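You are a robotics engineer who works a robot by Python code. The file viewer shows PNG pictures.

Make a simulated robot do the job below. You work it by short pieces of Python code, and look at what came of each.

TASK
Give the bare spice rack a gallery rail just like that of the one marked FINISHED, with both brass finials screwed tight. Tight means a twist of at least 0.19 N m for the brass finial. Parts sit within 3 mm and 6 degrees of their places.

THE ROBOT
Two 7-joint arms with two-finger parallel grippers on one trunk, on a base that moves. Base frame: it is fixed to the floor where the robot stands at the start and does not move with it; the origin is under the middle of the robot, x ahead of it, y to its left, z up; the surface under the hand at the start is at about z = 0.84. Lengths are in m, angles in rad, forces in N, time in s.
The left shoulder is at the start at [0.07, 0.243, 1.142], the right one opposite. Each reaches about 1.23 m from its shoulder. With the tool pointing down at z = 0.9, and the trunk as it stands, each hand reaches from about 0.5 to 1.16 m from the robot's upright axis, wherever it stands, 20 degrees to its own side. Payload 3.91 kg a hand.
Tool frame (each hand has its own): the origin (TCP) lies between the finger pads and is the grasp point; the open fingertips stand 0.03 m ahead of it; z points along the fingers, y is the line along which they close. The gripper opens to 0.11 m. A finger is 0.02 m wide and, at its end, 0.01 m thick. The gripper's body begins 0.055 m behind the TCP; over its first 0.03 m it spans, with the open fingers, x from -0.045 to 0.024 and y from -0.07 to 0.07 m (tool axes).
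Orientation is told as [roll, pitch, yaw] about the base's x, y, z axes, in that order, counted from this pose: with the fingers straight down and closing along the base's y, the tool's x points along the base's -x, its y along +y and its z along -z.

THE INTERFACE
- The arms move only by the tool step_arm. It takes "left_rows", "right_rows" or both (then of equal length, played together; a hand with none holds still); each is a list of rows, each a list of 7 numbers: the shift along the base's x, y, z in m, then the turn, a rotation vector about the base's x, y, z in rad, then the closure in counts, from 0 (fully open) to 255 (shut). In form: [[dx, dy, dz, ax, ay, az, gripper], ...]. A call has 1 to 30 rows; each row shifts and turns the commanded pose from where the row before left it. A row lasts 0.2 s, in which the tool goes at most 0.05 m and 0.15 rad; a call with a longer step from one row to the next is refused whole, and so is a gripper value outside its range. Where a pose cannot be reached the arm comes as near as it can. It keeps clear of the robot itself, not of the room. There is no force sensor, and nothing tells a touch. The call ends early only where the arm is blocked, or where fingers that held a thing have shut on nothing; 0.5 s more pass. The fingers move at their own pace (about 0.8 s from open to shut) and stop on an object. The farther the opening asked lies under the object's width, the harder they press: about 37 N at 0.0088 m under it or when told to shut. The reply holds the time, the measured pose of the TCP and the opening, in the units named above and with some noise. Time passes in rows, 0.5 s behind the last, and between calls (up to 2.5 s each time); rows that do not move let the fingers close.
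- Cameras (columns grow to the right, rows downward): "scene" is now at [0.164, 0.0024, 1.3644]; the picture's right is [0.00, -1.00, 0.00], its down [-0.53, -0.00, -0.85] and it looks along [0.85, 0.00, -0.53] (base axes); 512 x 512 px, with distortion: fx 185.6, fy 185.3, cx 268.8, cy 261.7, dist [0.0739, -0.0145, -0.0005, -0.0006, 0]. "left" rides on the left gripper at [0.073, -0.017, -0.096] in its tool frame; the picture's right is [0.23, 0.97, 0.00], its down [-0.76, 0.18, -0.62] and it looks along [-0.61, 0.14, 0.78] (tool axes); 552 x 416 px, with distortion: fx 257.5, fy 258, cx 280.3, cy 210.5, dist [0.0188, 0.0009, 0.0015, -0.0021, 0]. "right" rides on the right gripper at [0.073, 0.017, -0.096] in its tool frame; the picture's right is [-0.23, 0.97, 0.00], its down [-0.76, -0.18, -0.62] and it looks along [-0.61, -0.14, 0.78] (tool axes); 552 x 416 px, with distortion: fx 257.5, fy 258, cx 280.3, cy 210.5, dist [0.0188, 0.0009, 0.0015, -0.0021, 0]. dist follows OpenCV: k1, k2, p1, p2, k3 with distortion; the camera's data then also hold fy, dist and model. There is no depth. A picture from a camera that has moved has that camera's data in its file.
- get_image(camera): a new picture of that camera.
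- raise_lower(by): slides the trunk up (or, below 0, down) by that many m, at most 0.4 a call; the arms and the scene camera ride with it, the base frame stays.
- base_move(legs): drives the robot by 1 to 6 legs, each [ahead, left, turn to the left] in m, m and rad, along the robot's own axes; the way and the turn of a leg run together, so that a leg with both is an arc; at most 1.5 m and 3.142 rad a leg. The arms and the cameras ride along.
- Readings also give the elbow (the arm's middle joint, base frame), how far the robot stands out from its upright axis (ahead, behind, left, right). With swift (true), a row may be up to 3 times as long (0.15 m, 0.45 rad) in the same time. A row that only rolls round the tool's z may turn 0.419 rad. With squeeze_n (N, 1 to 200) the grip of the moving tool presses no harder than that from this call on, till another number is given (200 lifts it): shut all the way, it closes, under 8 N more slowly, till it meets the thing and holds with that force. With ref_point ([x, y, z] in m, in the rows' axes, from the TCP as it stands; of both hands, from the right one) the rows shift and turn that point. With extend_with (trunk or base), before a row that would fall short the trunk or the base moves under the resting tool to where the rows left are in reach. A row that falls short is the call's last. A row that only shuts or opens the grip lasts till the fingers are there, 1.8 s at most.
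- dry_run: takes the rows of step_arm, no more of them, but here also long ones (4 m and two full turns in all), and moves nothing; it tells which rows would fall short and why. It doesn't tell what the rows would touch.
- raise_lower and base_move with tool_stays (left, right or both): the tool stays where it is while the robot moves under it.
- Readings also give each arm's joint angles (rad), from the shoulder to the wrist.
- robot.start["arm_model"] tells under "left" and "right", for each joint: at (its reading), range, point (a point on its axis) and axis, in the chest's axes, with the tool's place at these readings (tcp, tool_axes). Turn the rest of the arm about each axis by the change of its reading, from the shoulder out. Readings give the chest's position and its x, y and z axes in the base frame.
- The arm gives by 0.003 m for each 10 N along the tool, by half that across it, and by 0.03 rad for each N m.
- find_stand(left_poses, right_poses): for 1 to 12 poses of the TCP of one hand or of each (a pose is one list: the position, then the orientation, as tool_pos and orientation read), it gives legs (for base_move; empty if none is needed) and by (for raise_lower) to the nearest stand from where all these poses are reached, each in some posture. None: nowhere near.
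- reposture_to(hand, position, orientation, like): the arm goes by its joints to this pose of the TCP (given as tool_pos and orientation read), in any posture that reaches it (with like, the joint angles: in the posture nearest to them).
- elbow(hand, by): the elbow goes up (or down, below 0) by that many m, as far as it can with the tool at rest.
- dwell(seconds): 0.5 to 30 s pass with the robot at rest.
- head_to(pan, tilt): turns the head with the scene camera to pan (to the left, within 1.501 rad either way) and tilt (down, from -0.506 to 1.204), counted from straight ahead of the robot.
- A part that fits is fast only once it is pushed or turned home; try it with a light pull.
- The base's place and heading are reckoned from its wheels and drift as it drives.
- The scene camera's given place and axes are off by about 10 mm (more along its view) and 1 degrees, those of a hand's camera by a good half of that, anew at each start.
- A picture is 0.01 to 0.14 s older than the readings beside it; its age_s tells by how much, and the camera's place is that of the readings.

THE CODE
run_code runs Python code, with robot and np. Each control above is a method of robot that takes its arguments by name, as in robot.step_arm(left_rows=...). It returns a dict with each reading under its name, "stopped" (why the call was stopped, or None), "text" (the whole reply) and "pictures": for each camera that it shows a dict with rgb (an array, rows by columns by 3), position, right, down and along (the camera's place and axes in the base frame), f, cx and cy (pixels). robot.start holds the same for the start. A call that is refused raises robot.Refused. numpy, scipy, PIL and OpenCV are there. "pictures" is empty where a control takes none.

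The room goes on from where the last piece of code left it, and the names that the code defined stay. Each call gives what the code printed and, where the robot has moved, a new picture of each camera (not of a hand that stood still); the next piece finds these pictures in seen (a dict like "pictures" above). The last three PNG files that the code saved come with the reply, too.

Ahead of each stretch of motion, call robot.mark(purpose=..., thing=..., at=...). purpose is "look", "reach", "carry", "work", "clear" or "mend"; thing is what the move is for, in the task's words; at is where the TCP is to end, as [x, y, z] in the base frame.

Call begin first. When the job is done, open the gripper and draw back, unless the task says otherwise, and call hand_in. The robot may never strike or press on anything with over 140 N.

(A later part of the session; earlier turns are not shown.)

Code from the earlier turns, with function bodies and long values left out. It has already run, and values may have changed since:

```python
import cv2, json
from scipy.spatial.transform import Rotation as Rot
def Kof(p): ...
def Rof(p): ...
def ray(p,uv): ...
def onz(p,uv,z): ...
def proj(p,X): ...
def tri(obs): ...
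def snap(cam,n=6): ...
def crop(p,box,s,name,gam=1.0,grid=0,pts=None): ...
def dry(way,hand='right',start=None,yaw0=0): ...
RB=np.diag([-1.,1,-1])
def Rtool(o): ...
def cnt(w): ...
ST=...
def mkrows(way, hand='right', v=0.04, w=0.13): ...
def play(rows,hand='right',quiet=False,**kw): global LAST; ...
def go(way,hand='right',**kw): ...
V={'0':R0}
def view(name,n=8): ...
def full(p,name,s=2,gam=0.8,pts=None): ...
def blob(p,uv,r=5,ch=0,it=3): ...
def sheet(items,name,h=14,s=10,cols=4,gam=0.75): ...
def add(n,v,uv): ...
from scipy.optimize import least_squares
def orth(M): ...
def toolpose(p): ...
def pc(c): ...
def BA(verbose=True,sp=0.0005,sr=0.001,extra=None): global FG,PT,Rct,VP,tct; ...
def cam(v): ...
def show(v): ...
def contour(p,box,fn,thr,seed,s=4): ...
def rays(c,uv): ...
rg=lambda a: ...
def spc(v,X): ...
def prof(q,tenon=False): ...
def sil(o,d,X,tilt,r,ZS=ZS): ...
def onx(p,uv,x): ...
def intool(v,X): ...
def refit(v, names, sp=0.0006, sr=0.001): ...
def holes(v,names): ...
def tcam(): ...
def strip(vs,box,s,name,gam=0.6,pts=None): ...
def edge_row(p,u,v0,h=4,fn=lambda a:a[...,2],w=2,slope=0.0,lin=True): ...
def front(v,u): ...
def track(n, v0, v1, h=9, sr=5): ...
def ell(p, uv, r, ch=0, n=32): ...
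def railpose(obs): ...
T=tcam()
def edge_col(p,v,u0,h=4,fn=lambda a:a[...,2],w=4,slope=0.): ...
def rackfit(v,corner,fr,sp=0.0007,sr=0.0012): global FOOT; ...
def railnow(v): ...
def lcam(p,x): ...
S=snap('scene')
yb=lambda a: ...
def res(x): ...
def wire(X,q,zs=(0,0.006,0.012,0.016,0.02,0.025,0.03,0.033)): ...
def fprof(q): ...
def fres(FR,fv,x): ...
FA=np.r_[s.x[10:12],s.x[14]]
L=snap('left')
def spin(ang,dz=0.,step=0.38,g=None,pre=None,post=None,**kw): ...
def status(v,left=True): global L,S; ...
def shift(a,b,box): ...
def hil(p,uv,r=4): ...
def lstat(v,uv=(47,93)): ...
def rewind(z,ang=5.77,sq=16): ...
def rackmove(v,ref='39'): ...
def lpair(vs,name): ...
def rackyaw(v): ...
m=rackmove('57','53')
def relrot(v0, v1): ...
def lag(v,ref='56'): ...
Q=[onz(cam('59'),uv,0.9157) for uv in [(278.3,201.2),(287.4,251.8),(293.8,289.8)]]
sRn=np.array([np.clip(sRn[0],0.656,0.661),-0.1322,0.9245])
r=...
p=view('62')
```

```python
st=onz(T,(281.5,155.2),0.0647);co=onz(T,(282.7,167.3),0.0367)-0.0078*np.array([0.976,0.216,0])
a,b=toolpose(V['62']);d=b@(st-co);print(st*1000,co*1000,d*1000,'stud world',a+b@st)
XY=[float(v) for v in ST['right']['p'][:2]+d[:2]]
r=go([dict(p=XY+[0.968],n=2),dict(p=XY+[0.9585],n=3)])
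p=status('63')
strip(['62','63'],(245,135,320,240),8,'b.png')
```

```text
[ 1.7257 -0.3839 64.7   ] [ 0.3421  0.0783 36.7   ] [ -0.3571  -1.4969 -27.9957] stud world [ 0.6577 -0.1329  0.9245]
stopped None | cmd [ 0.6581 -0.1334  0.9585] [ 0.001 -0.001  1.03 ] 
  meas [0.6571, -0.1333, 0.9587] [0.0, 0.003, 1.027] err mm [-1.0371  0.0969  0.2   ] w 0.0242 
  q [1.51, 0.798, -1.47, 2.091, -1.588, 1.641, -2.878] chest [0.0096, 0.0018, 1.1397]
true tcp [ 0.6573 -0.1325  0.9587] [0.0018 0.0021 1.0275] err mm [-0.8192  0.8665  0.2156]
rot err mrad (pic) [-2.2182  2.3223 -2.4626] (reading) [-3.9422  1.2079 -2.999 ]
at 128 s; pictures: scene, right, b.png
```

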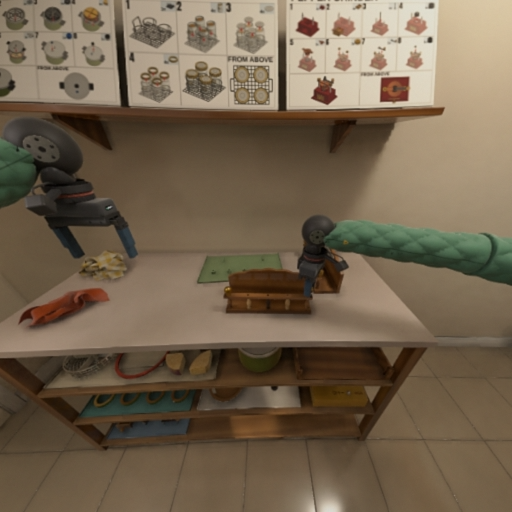

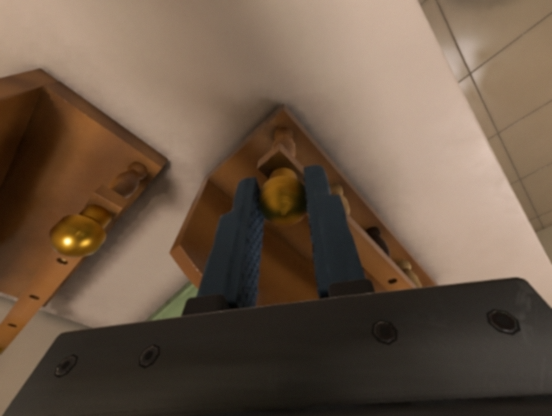

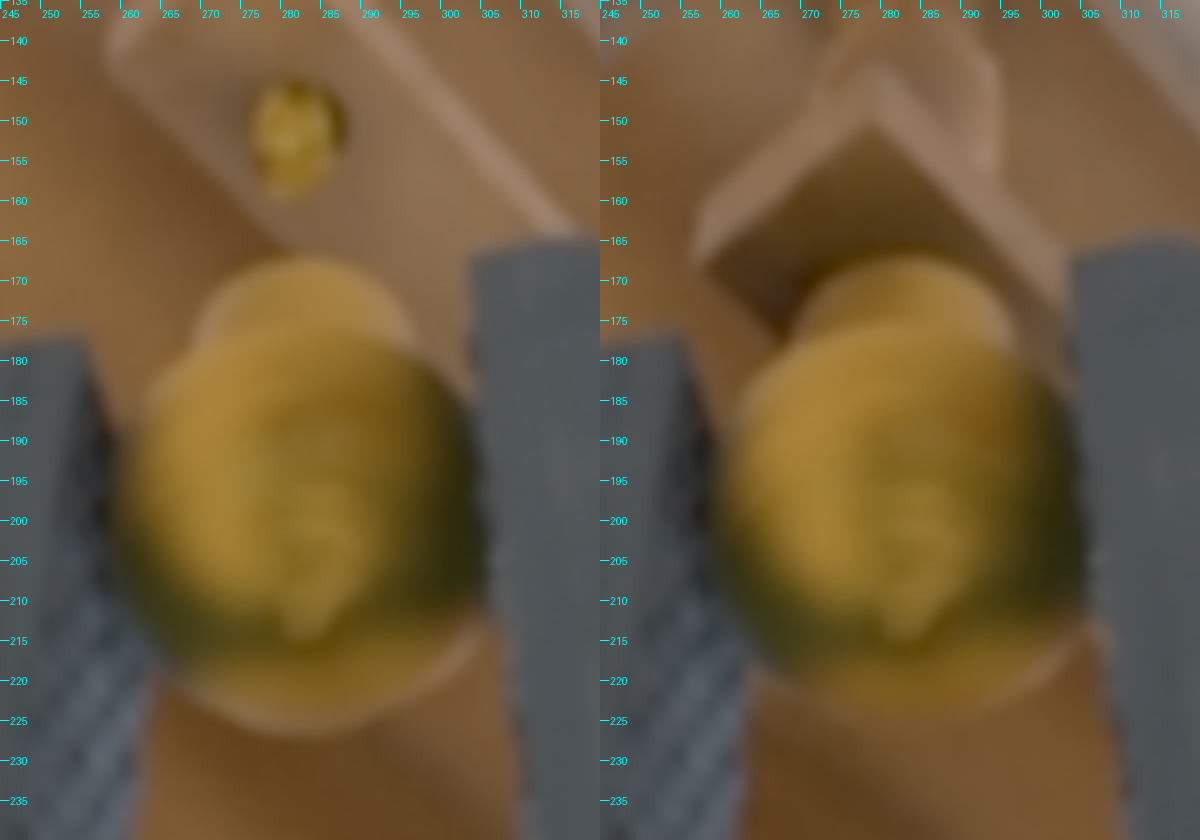

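```python
robot.mark(purpose='work',thing='brass finial',at=[0.6575,-0.1329,0.952])
r=go([dict(p=XY+[0.954],n=2)])
p=status('64')
r=spin(-5.77,dz=-0.001)
p=status('65')
strip(['64','65'],(245,135,320,240),8,'b.png');print(rackyaw('63'),rackyaw('65'))
```

```text
stopped None | cmd [ 0.6581 -0.1334  0.954 ] [ 0.001 -0.001  1.03 ] 
  meas [0.6566, -0.1339, 0.9568] [-0.002, 0.003, 1.027] err mm [-1.5371 -0.5031  2.8   ] w 0.0242 
  q [1.506, 0.796, -1.471, 2.089, -1.592, 1.639, -2.878] chest [0.0095, 0.0014, 1.1397]
true tcp [ 0.6579 -0.1332  0.9571] [-0.0002  0.0029  1.0272] err mm [-0.2716  0.1779  3.0909]
rot err mrad (pic) [-3.9917  0.9752 -2.8065] (reading) [-4.9744 -0.5052 -2.997 ]
stopped None | cmd [ 0.6581 -0.1334  0.953 ] [ 0.0004 -0.0014  1.5432] 
  meas [0.6573, -0.1331, 0.9557] [-0.003, 0.002, 1.543] err mm [-0.8371  0.2969  2.7   ] w 0.0242 
  q [1.475, 0.794, -1.435, 2.089, -1.604, 1.662, 2.889] chest [0.0088, 0.0012, 1.14]
true tcp [ 0.6567 -0.1337  0.9562] [0.0002 0.0037 1.544 ] err mm [-1.4212 -0.3443  3.2248]
rot err mrad (pic) [-5.0857  0.0007  0.8276] (reading) [-3.4545 -3.2858 -0.1845]
-0.026584213950163672 -0.025455399315554895
at 132 s; pictures: scene, right, b.png
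```

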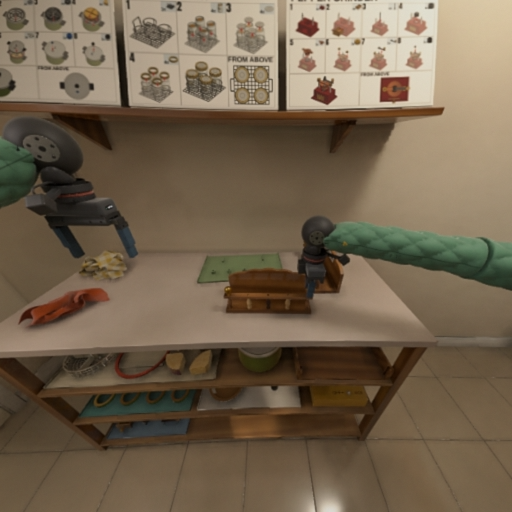

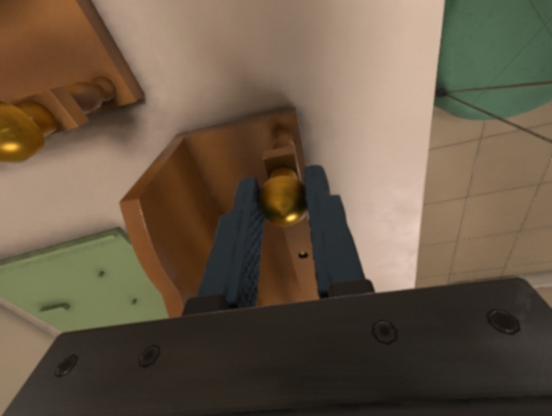

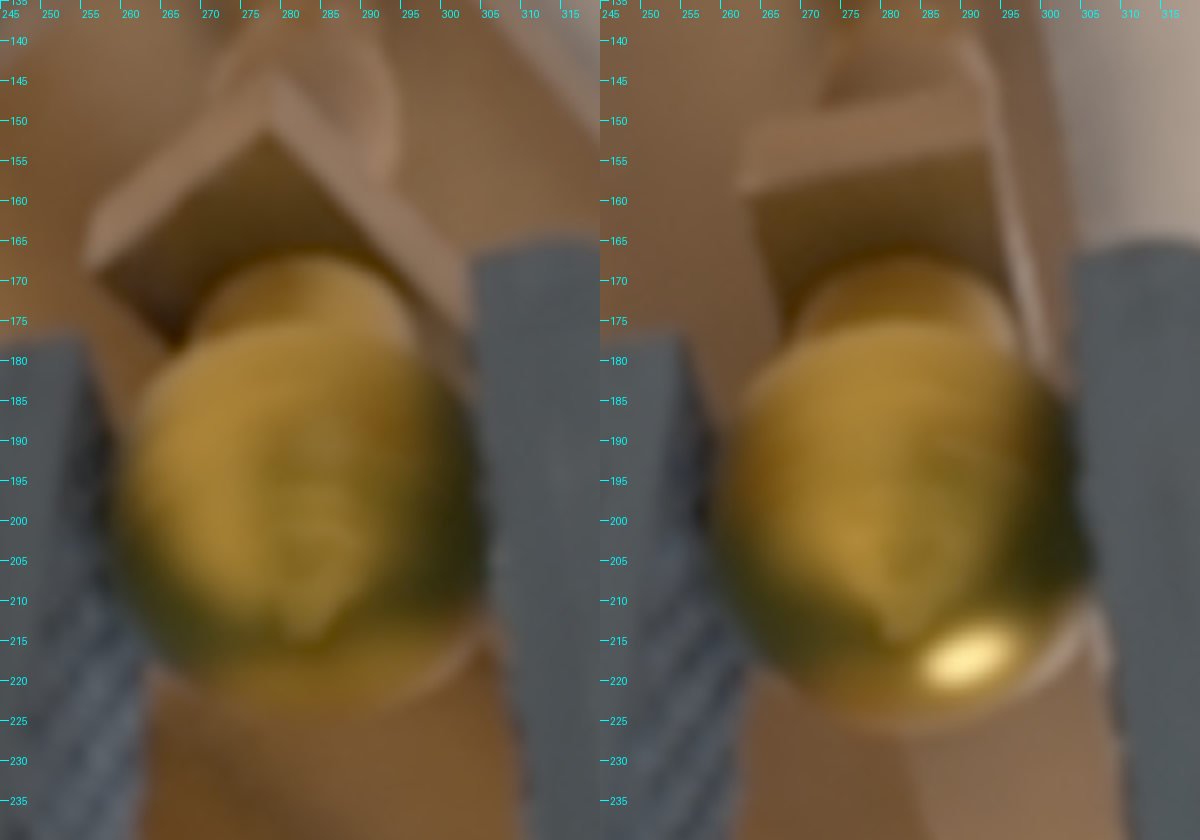

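```python
def gap(v):
    a=shift(V['65'],V[v],(258,142,300,163));e=edge_row(V[v],282.7,167.3+a[1],3,lambda a:a[...,0],w=2)
    e2=edge_row(V[v],278,155.7+a[1],2.5,lambda a:a[...,2],w=8,slope=-0.19)
    print(v,'rail',a,'collar row',e,'collar-rail end',e-e2,'ball',shift(V['65'],V[v],(268,208,300,232)),'rack yaw',rackyaw(v));return e-e2
gap('65')
for z,v,sq in [(0.955,'66',16),(0.954,'67',16),(0.953,'68',12)]:
    r=rewind(z,sq=sq)
    r=spin(-5.77,dz=-0.0018)
    p=status(v);gap(v)
    if abs(rackyaw(v)-rackyaw('65'))>0.03 or r['right_width']>0.0246: break
strip(['65',v],(245,135,320,240),8,'b.png')
```

```text
65 rail [0. 0.] collar row 167.8 collar-rail end 12.300000000000011 ball [0. 0.] rack yaw -0.025455399315554895
stopped None | cmd [ 0.6581 -0.1334  0.955 ] [ 0.001 -0.001  1.03 ] 
  meas [0.657, -0.1333, 0.9554] [-0.005, 0.003, 1.035] err mm [-1.1371  0.0969  0.4   ] w 0.0242 
  q [1.499, 0.796, -1.468, 2.091, -1.597, 1.641, -2.887] chest [0.0087, 0.0011, 1.1408]
stopped None | cmd [ 0.6581 -0.1334  0.9532] [ 0.0004 -0.0014  1.5432] 
  meas [0.6568, -0.1336, 0.9533] [0.0, 0.003, 1.543] err mm [-1.3371 -0.2031  0.1   ] w 0.0242 
  q [1.468, 0.792, -1.431, 2.089, -1.609, 1.663, 2.885] chest [0.009, 0.0011, 1.14]
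true tcp [ 0.6564 -0.1346  0.954 ] [-0.      0.0021  1.5446] err mm [-1.7344 -1.179   0.8464]
rot err mrad (pic) [-3.49   -0.3295  1.4462] (reading) [-4.371  -0.2593 -0.1852]
66 rail [0.3566 1.3101] collar row 168.9101043701172 collar-rail end 11.900000000000034 ball [0.078  0.8803] rack yaw -0.02484210840414891
stopped None | cmd [ 0.6581 -0.1334  0.954 ] [ 0.001 -0.001  1.03 ] 
  meas [0.6577, -0.1324, 0.9541] [0.002, -0.001, 1.038] err mm [-0.4371  0.9969  0.1   ] w 0.0244 
  q [1.496, 0.798, -1.471, 2.089, -1.6, 1.63, -2.89] chest [0.0095, 0.0022, 1.1442]
stopped None | cmd [ 0.6581 -0.1334  0.9522] [ 0.0004 -0.0014  1.5432] 
  meas [0.6568, -0.1337, 0.9525] [-0.003, 0.004, 1.551] err mm [-1.3371 -0.3031  0.3   ] w 0.0242 
  q [1.457, 0.794, -1.422, 2.091, -1.618, 1.665, 2.88] chest [0.0105, 0.0017, 1.1403]
true tcp [ 0.6589 -0.1341  0.9525] [-0.0025  0.0018  1.5505] err mm [ 0.7782 -0.7455  0.31  ]
rot err mrad (pic) [-3.2632 -2.8333  7.3419] (reading) [-5.4408 -3.2522  7.8189]
67 rail [0.5269 2.3327] collar row 169.43271789550784 collar-rail end 11.30000000000004 ball [-0.1275  1.9666] rack yaw -0.02135598485778908
stopped None | cmd [ 0.6581 -0.1334  0.953 ] [ 0.001 -0.001  1.03 ] 
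  meas [0.6567, -0.1336, 0.9525] [-0.001, 0.002, 1.037] err mm [-1.4371 -0.2031 -0.5   ] w 0.0244 
  q [1.499, 0.796, -1.473, 2.091, -1.6, 1.634, -2.889] chest [0.0103, 0.002, 1.1427]
stopped None | cmd [ 0.6581 -0.1334  0.9512] [ 0.0004 -0.0014  1.5432] 
  meas [0.6575, -0.1332, 0.9514] [-0.002, 0.0, 1.544] err mm [-0.6371  0.1969  0.2   ] w 0.0244 
  q [1.466, 0.796, -1.435, 2.091, -1.613, 1.656, 2.887] chest [0.0113, 0.0021, 1.14]
true tcp [ 0.6572 -0.1336  0.951 ] [-0.0016 -0.0011  1.5457] err mm [-0.9572 -0.2509 -0.1907]
rot err mrad (pic) [-0.2927 -1.9663  2.5416] (reading) [-1.4264 -2.3423  0.8128]
68 rail [0.5397 3.1661] collar row 170.0661376953125 collar-rail end 11.100000000000023 ball [-0.0585  1.924 ] rack yaw -0.022796675595663382
at 160 s; pictures: scene, right, b.png
```

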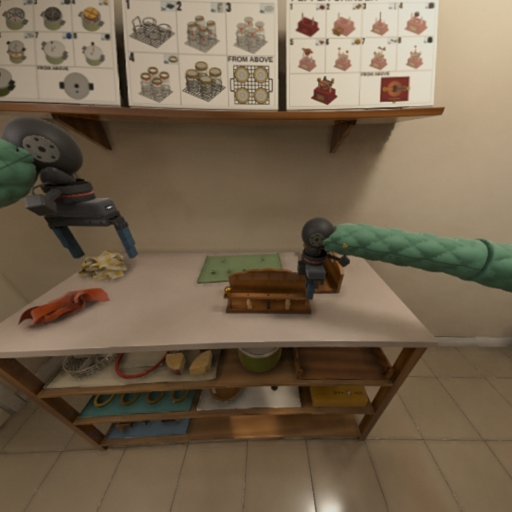

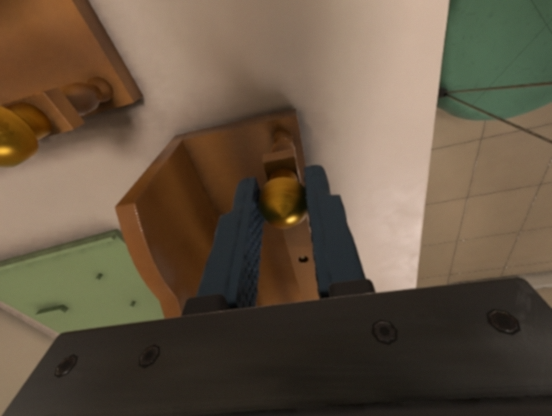

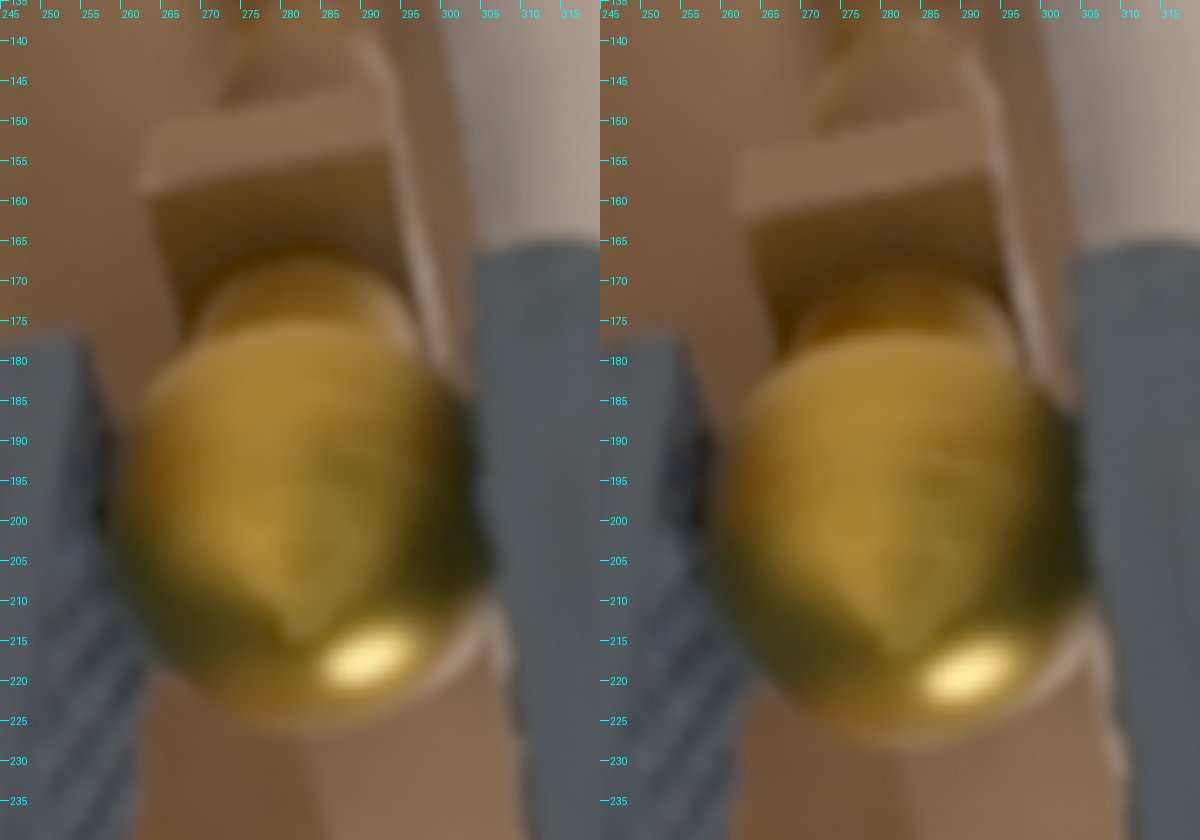

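```python
r=rewind(0.952,sq=20)
YAW=1.03
def tstep(a,v,step=0.15,dz=None,**kw):
    global YAW
    r=spin(-a,dz=-0.0002*a if dz is None else dz,step=step,quiet=True,**kw);YAW-=a
    p=view(v);aa,b=toolpose(p);p['L']=snap('left');p['S']=snap('scene',3)
    e=(Rot.from_matrix(b@RB)*ST['right']['R'].inv()).as_rotvec()[2];e2=(Rot.from_euler('xyz',r['right_orientation'])*ST['right']['R'].inv()).as_rotvec()[2]
    ry=rackyaw(v)
    print(v,'yaw %.2f lag %.1f %.1f q7+yaw %.3f w %.4f z %.4f %.4f zerr %.1f rack %.4f'%(YAW,e*1e3,e2*1e3,r['right_joint angles'][6]+YAW,r['right_width'],aa[2],r['right_tool_pos'][2],((aa[2]+r['right_tool_pos'][2])/2-ST['right']['p'][2])*1e3,ry),r['stopped'])
    return (e+e2)/2,ry
for a,v in [(1.0,'69'),(0.6,'70'),(0.5,'71'),(0.5,'72'),(0.5,'73')]:
    e,ry=tstep(a,v,step=0.2)
    if e>0.009 or abs(ry+0.023)>0.02: break
```

```text
stopped None | cmd [ 0.6581 -0.1334  0.952 ] [ 0.001 -0.001  1.03 ] 
  meas [0.6562, -0.1335, 0.954] [0.001, 0.003, 1.031] err mm [-1.9371 -0.1031  2.    ] w 0.0243 
  q [1.503, 0.796, -1.477, 2.089, -1.595, 1.634, -2.885] chest [0.0101, 0.0016, 1.1415]
69 yaw 0.03 lag 8.8 7.0 q7+yaw -1.862 w 0.0243 z 0.9520 0.9538 zerr 1.1 rack -0.0231 None
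70 yaw -0.57 lag 1.7 -0.0 q7+yaw -1.856 w 0.0243 z 0.9530 0.9537 zerr 1.7 rack -0.0259 None
71 yaw -1.07 lag 4.9 3.0 q7+yaw -1.857 w 0.0243 z 0.9536 0.9537 zerr 2.1 rack -0.0200 None
72 yaw -1.57 lag 14.5 15.0 q7+yaw -1.867 w 0.0244 z 0.9523 0.9528 zerr 1.1 rack -0.0254 None
at 170 s; pictures: scene, right
```

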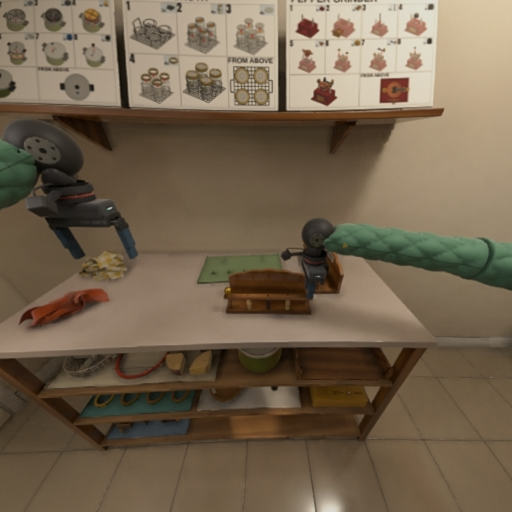

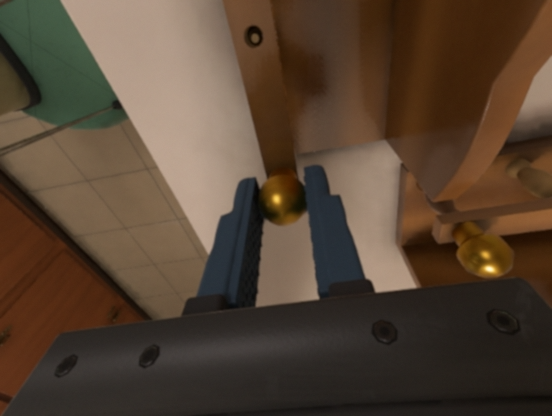

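```python
e,ry=tstep(0.10,'74',step=0.05,dz=0,pre=[dict(g=255,n=3)],squeeze_n=200)
strip(['72','74'],(245,135,320,240),8,'b.png')
```

```text
74 yaw -1.67 lag 17.7 19.0 q7+yaw -1.871 w 0.0238 z 0.9538 0.9528 zerr 1.8 rack -0.0278 None
at 171 s; pictures: scene, right, b.png
```

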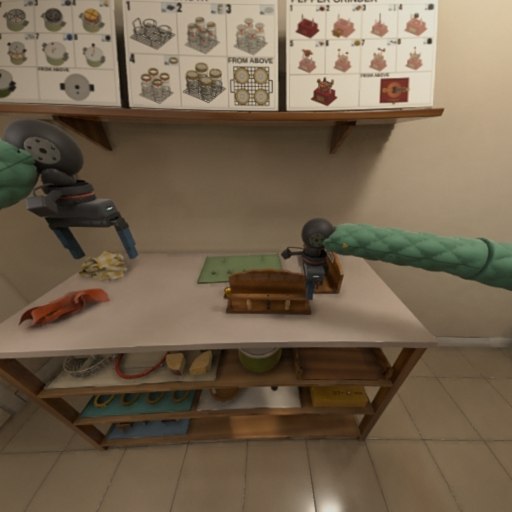

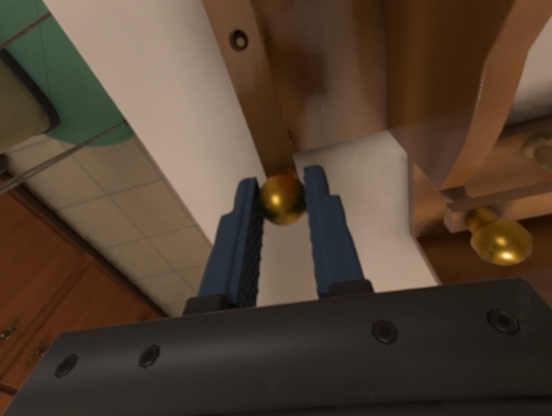

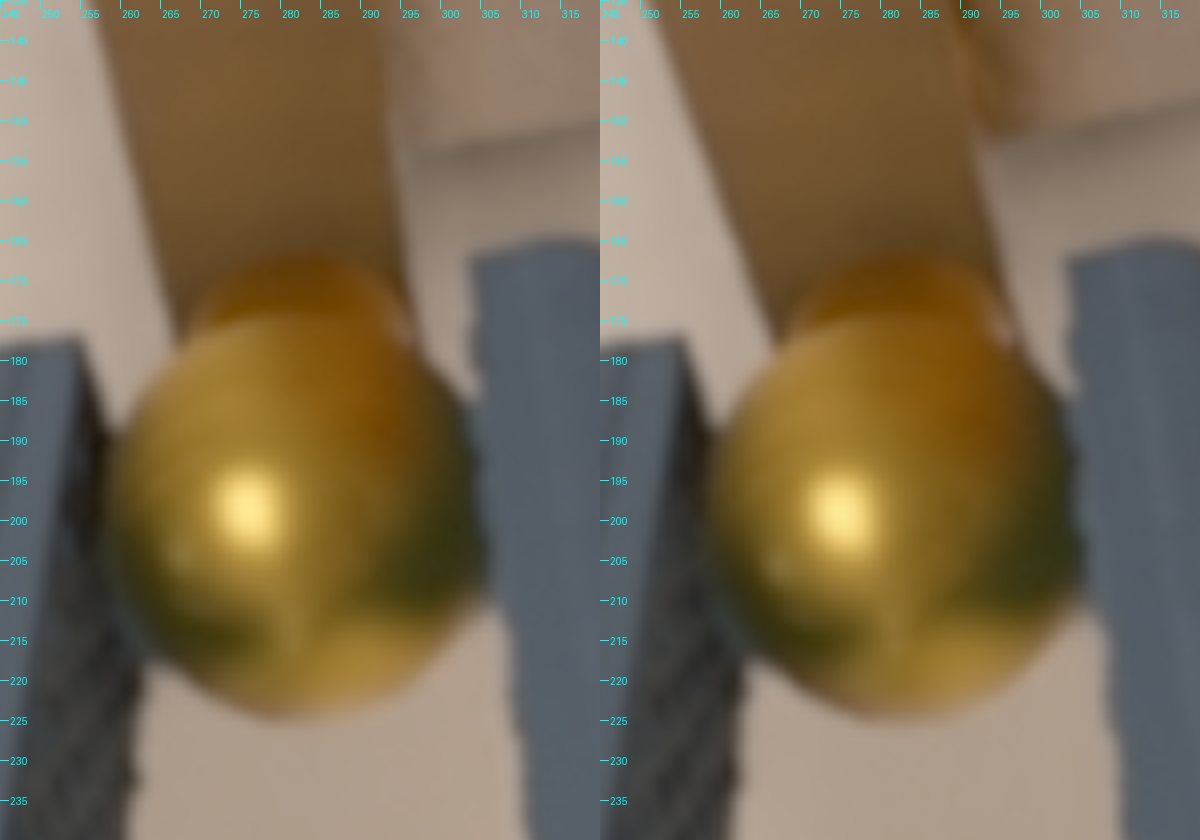

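```python
robot.mark(purpose='clear',thing='brass finial',at=[0.60,-0.10,1.08])
r=go([dict(g=cnt(0.04),n=1)])
p=status('75');print('spring',lag('75','74')-lag('74','74'),rackyaw('75'))
```

```text
stopped None | cmd [ 0.6581 -0.1334  0.9515] [-0.0005  0.0013 -1.67  ] 
  meas [0.6563, -0.1341, 0.9524] [-0.002, -0.001, -1.663] err mm [-1.8371 -0.7031  0.92  ] w 0.0397 
  q [1.478, 0.796, -1.45, 2.089, -1.606, 1.648, -0.192] chest [0.0092, 0.0025, 1.1422]
true tcp [ 0.6569 -0.1322  0.9525] [-0.0025  0.0005 -1.6599] err mm [-1.1956  1.1798  1.0236]
rot err mrad (pic) [-0.6064  2.0619 10.1213] (reading) [-2.1752  1.7391  7.0001]
spring [-0.8681  1.2324 -7.3268] -0.028126295476541635
at 172 s; pictures: scene, right
```

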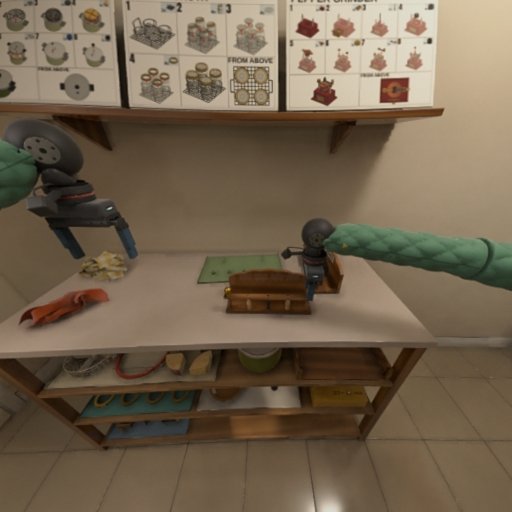

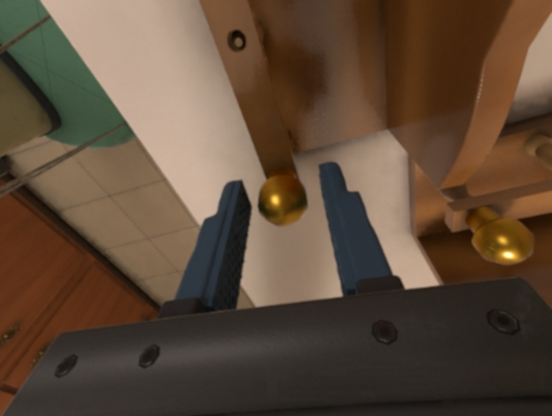

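```python
def spring(v0,v1,feats):
    c=cam(v0);a,b=toolpose(V[v0]);obs=[]
    for (u,w),z,h in feats:
        X=onz(c,(u,w),z);d=shift(V[v0],V[v1],(u-h,w-h,u+h,w+h));obs.append((X,np.array([u,w])+d))
    def res(x):
        R=Rot.from_rotvec(x[3:]).as_matrix()@b
        return np.concatenate([x[:3]/0.002,x[3:]/0.02]+[(pc(((X-a-x[:3])@R-tct)@Rct)[0]-uv)/0.1 for X,uv in obs])
    s=least_squares(res,np.zeros(6),loss='soft_l1',x_scale=0.001)
    print(v0,v1,s.x*1000,'sd',np.sqrt(np.diag(np.linalg.inv(s.jac.T@s.jac)))[5]*1000,np.round(s.fun[6:]*0.1,2))
spring('74','75',[((239,40),0.9157,16),((388,130),0.856,14),((502,243),0.936,30),((452,212),0.912,14),((410,152),0.852,12),((130,188),0,22),((170,215),0,18),((14,330),0.4,12),((110,235),0,18)])
spring('57','58',[((262,125),0.85,14),((393,68),0.85,16),((472,110),0.935,14),((533,240),0.852,14),((50,95),0,25),((175,240),0,18),((272,152),0.911,12)])
```

```text
74 75 [ 0.1841 -0.1376 -0.4553 -0.8594  0.3366 -7.9109] sd 0.23680856811051343 [ 0.04 -0.02 -0.04  0.02  0.01  0.07 -0.13  0.03  0.07 -0.31 -0.26  0.04  0.69 -0.15  0.02 -0.01 -0.01  0.35]
57 58 [-0.2635 -0.1423 -0.7458  0.3973 -2.3859 -8.647 ] sd 0.36654900732665274 [-0.01  0.4  -0.23  0.08  0.66 -0.44 -0.27 -0.05  0.35 -0.11  0.01 -0.01 -0.02  0.06]
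at 172 s; pictures: none, as the robot has not moved
```

```python
robot.mark(purpose='clear',thing='brass finial',at=[0.60,-0.12,1.10])
r=go([dict(p=XY+[0.985],o=(0,0,-1.55),n=1),dict(p=(0.652,-0.132,1.02),o=(0,0,-1.41),g=cnt(0.05),n=1),dict(p=(0.60,-0.12,1.10),o=(0,0,-0.85),g=0,n=4)])
p=status('76');full(p,'a.png');crop(S,(200,228,352,320),7.5,'b.png',0.7,10);crop(L,(0,30,130,170),7,'c.png',0.7,10)
```

```text
stopped None | cmd [ 0.6  -0.12  1.1 ] [ 0.    0.   -0.85] 
  meas [0.5984, -0.1194, 1.1008] [-0.004, -0.001, -0.842] err mm [-1.6  0.6  0.8] w 0.11 
  q [1.642, 0.775, -1.312, 2.164, -1.36, 1.796, -0.88] chest [0.0096, 0.0017, 1.1368]
true tcp [ 0.5983 -0.1198  1.1007] [-0.0032 -0.002  -0.8418] err mm [-1.7269  0.2109  0.7049]
rot err mrad (pic) [-3.658   1.0425  8.1801] (reading) [-3.4006  2.3316  7.998 ]
at 173 s; pictures: scene, right, a.png, b.png, c.png
```

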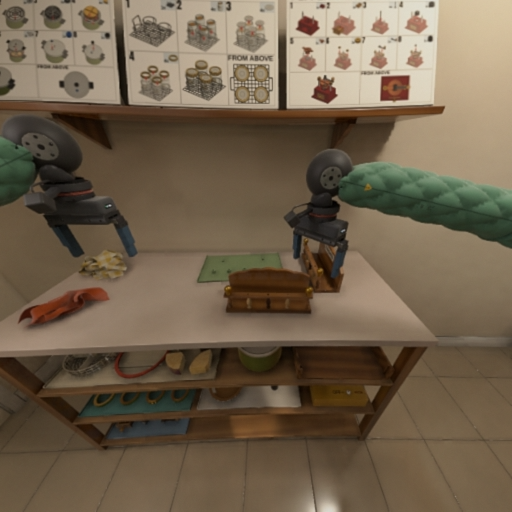

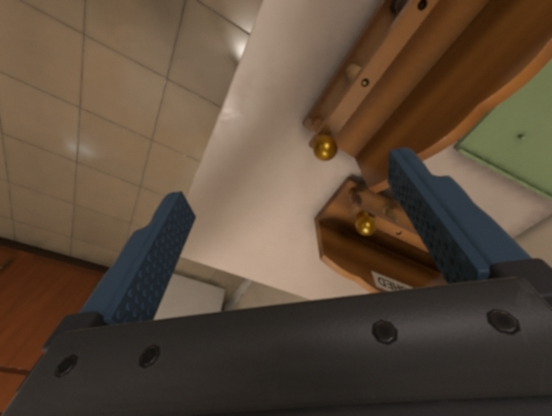

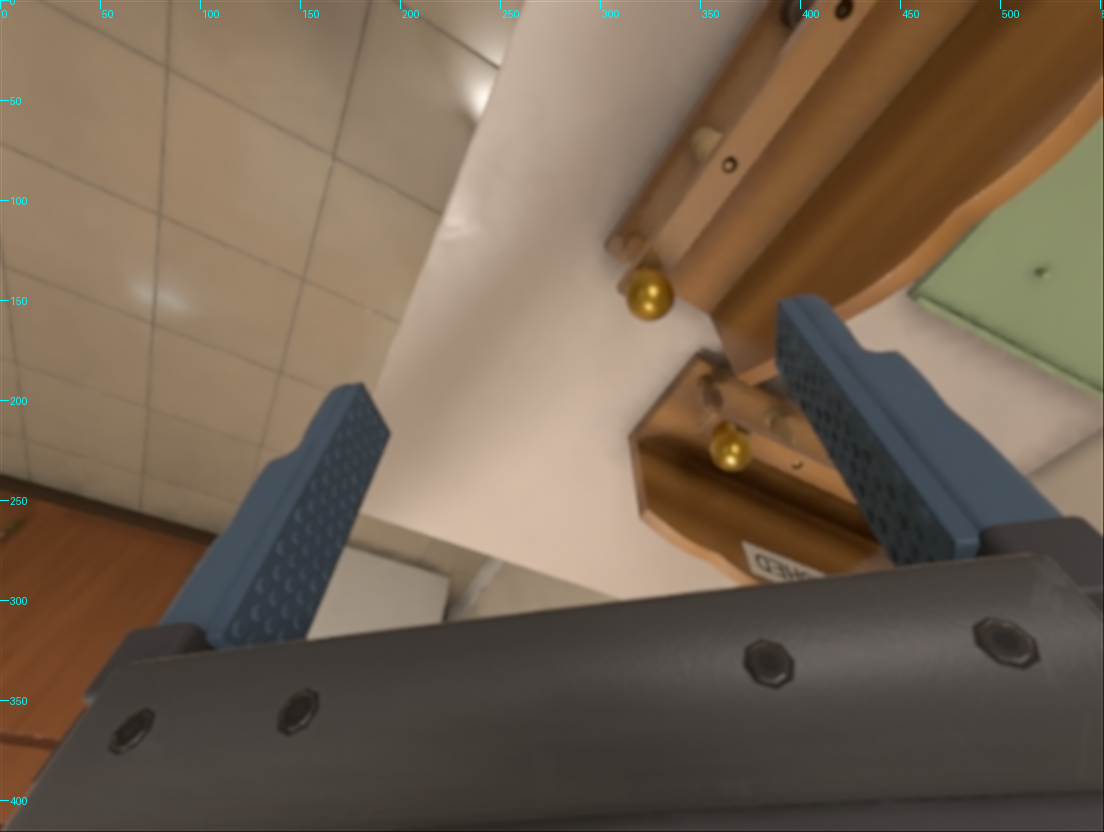

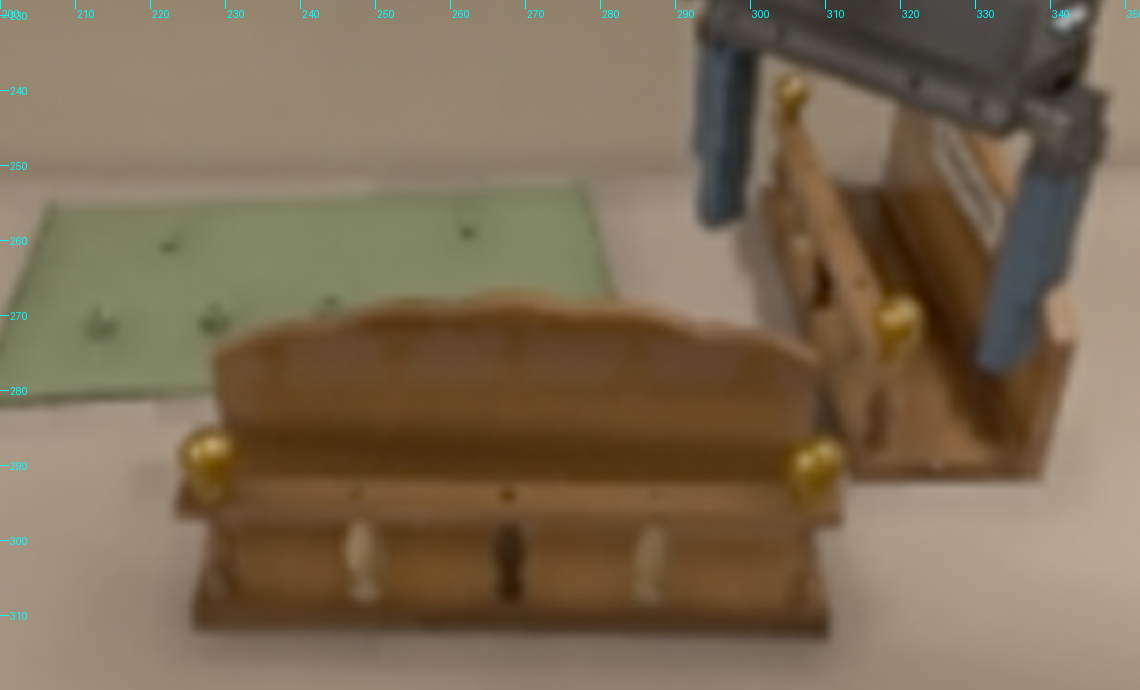

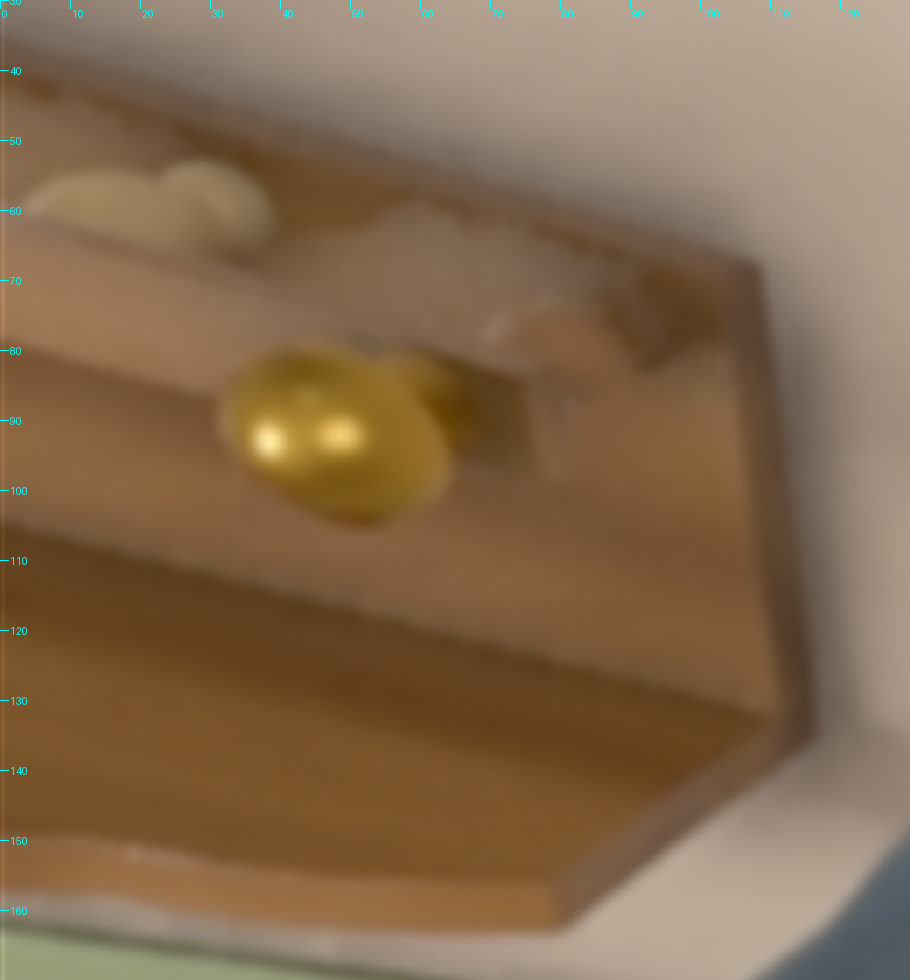

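Request:
hand_in()

```text
Handed in.
```

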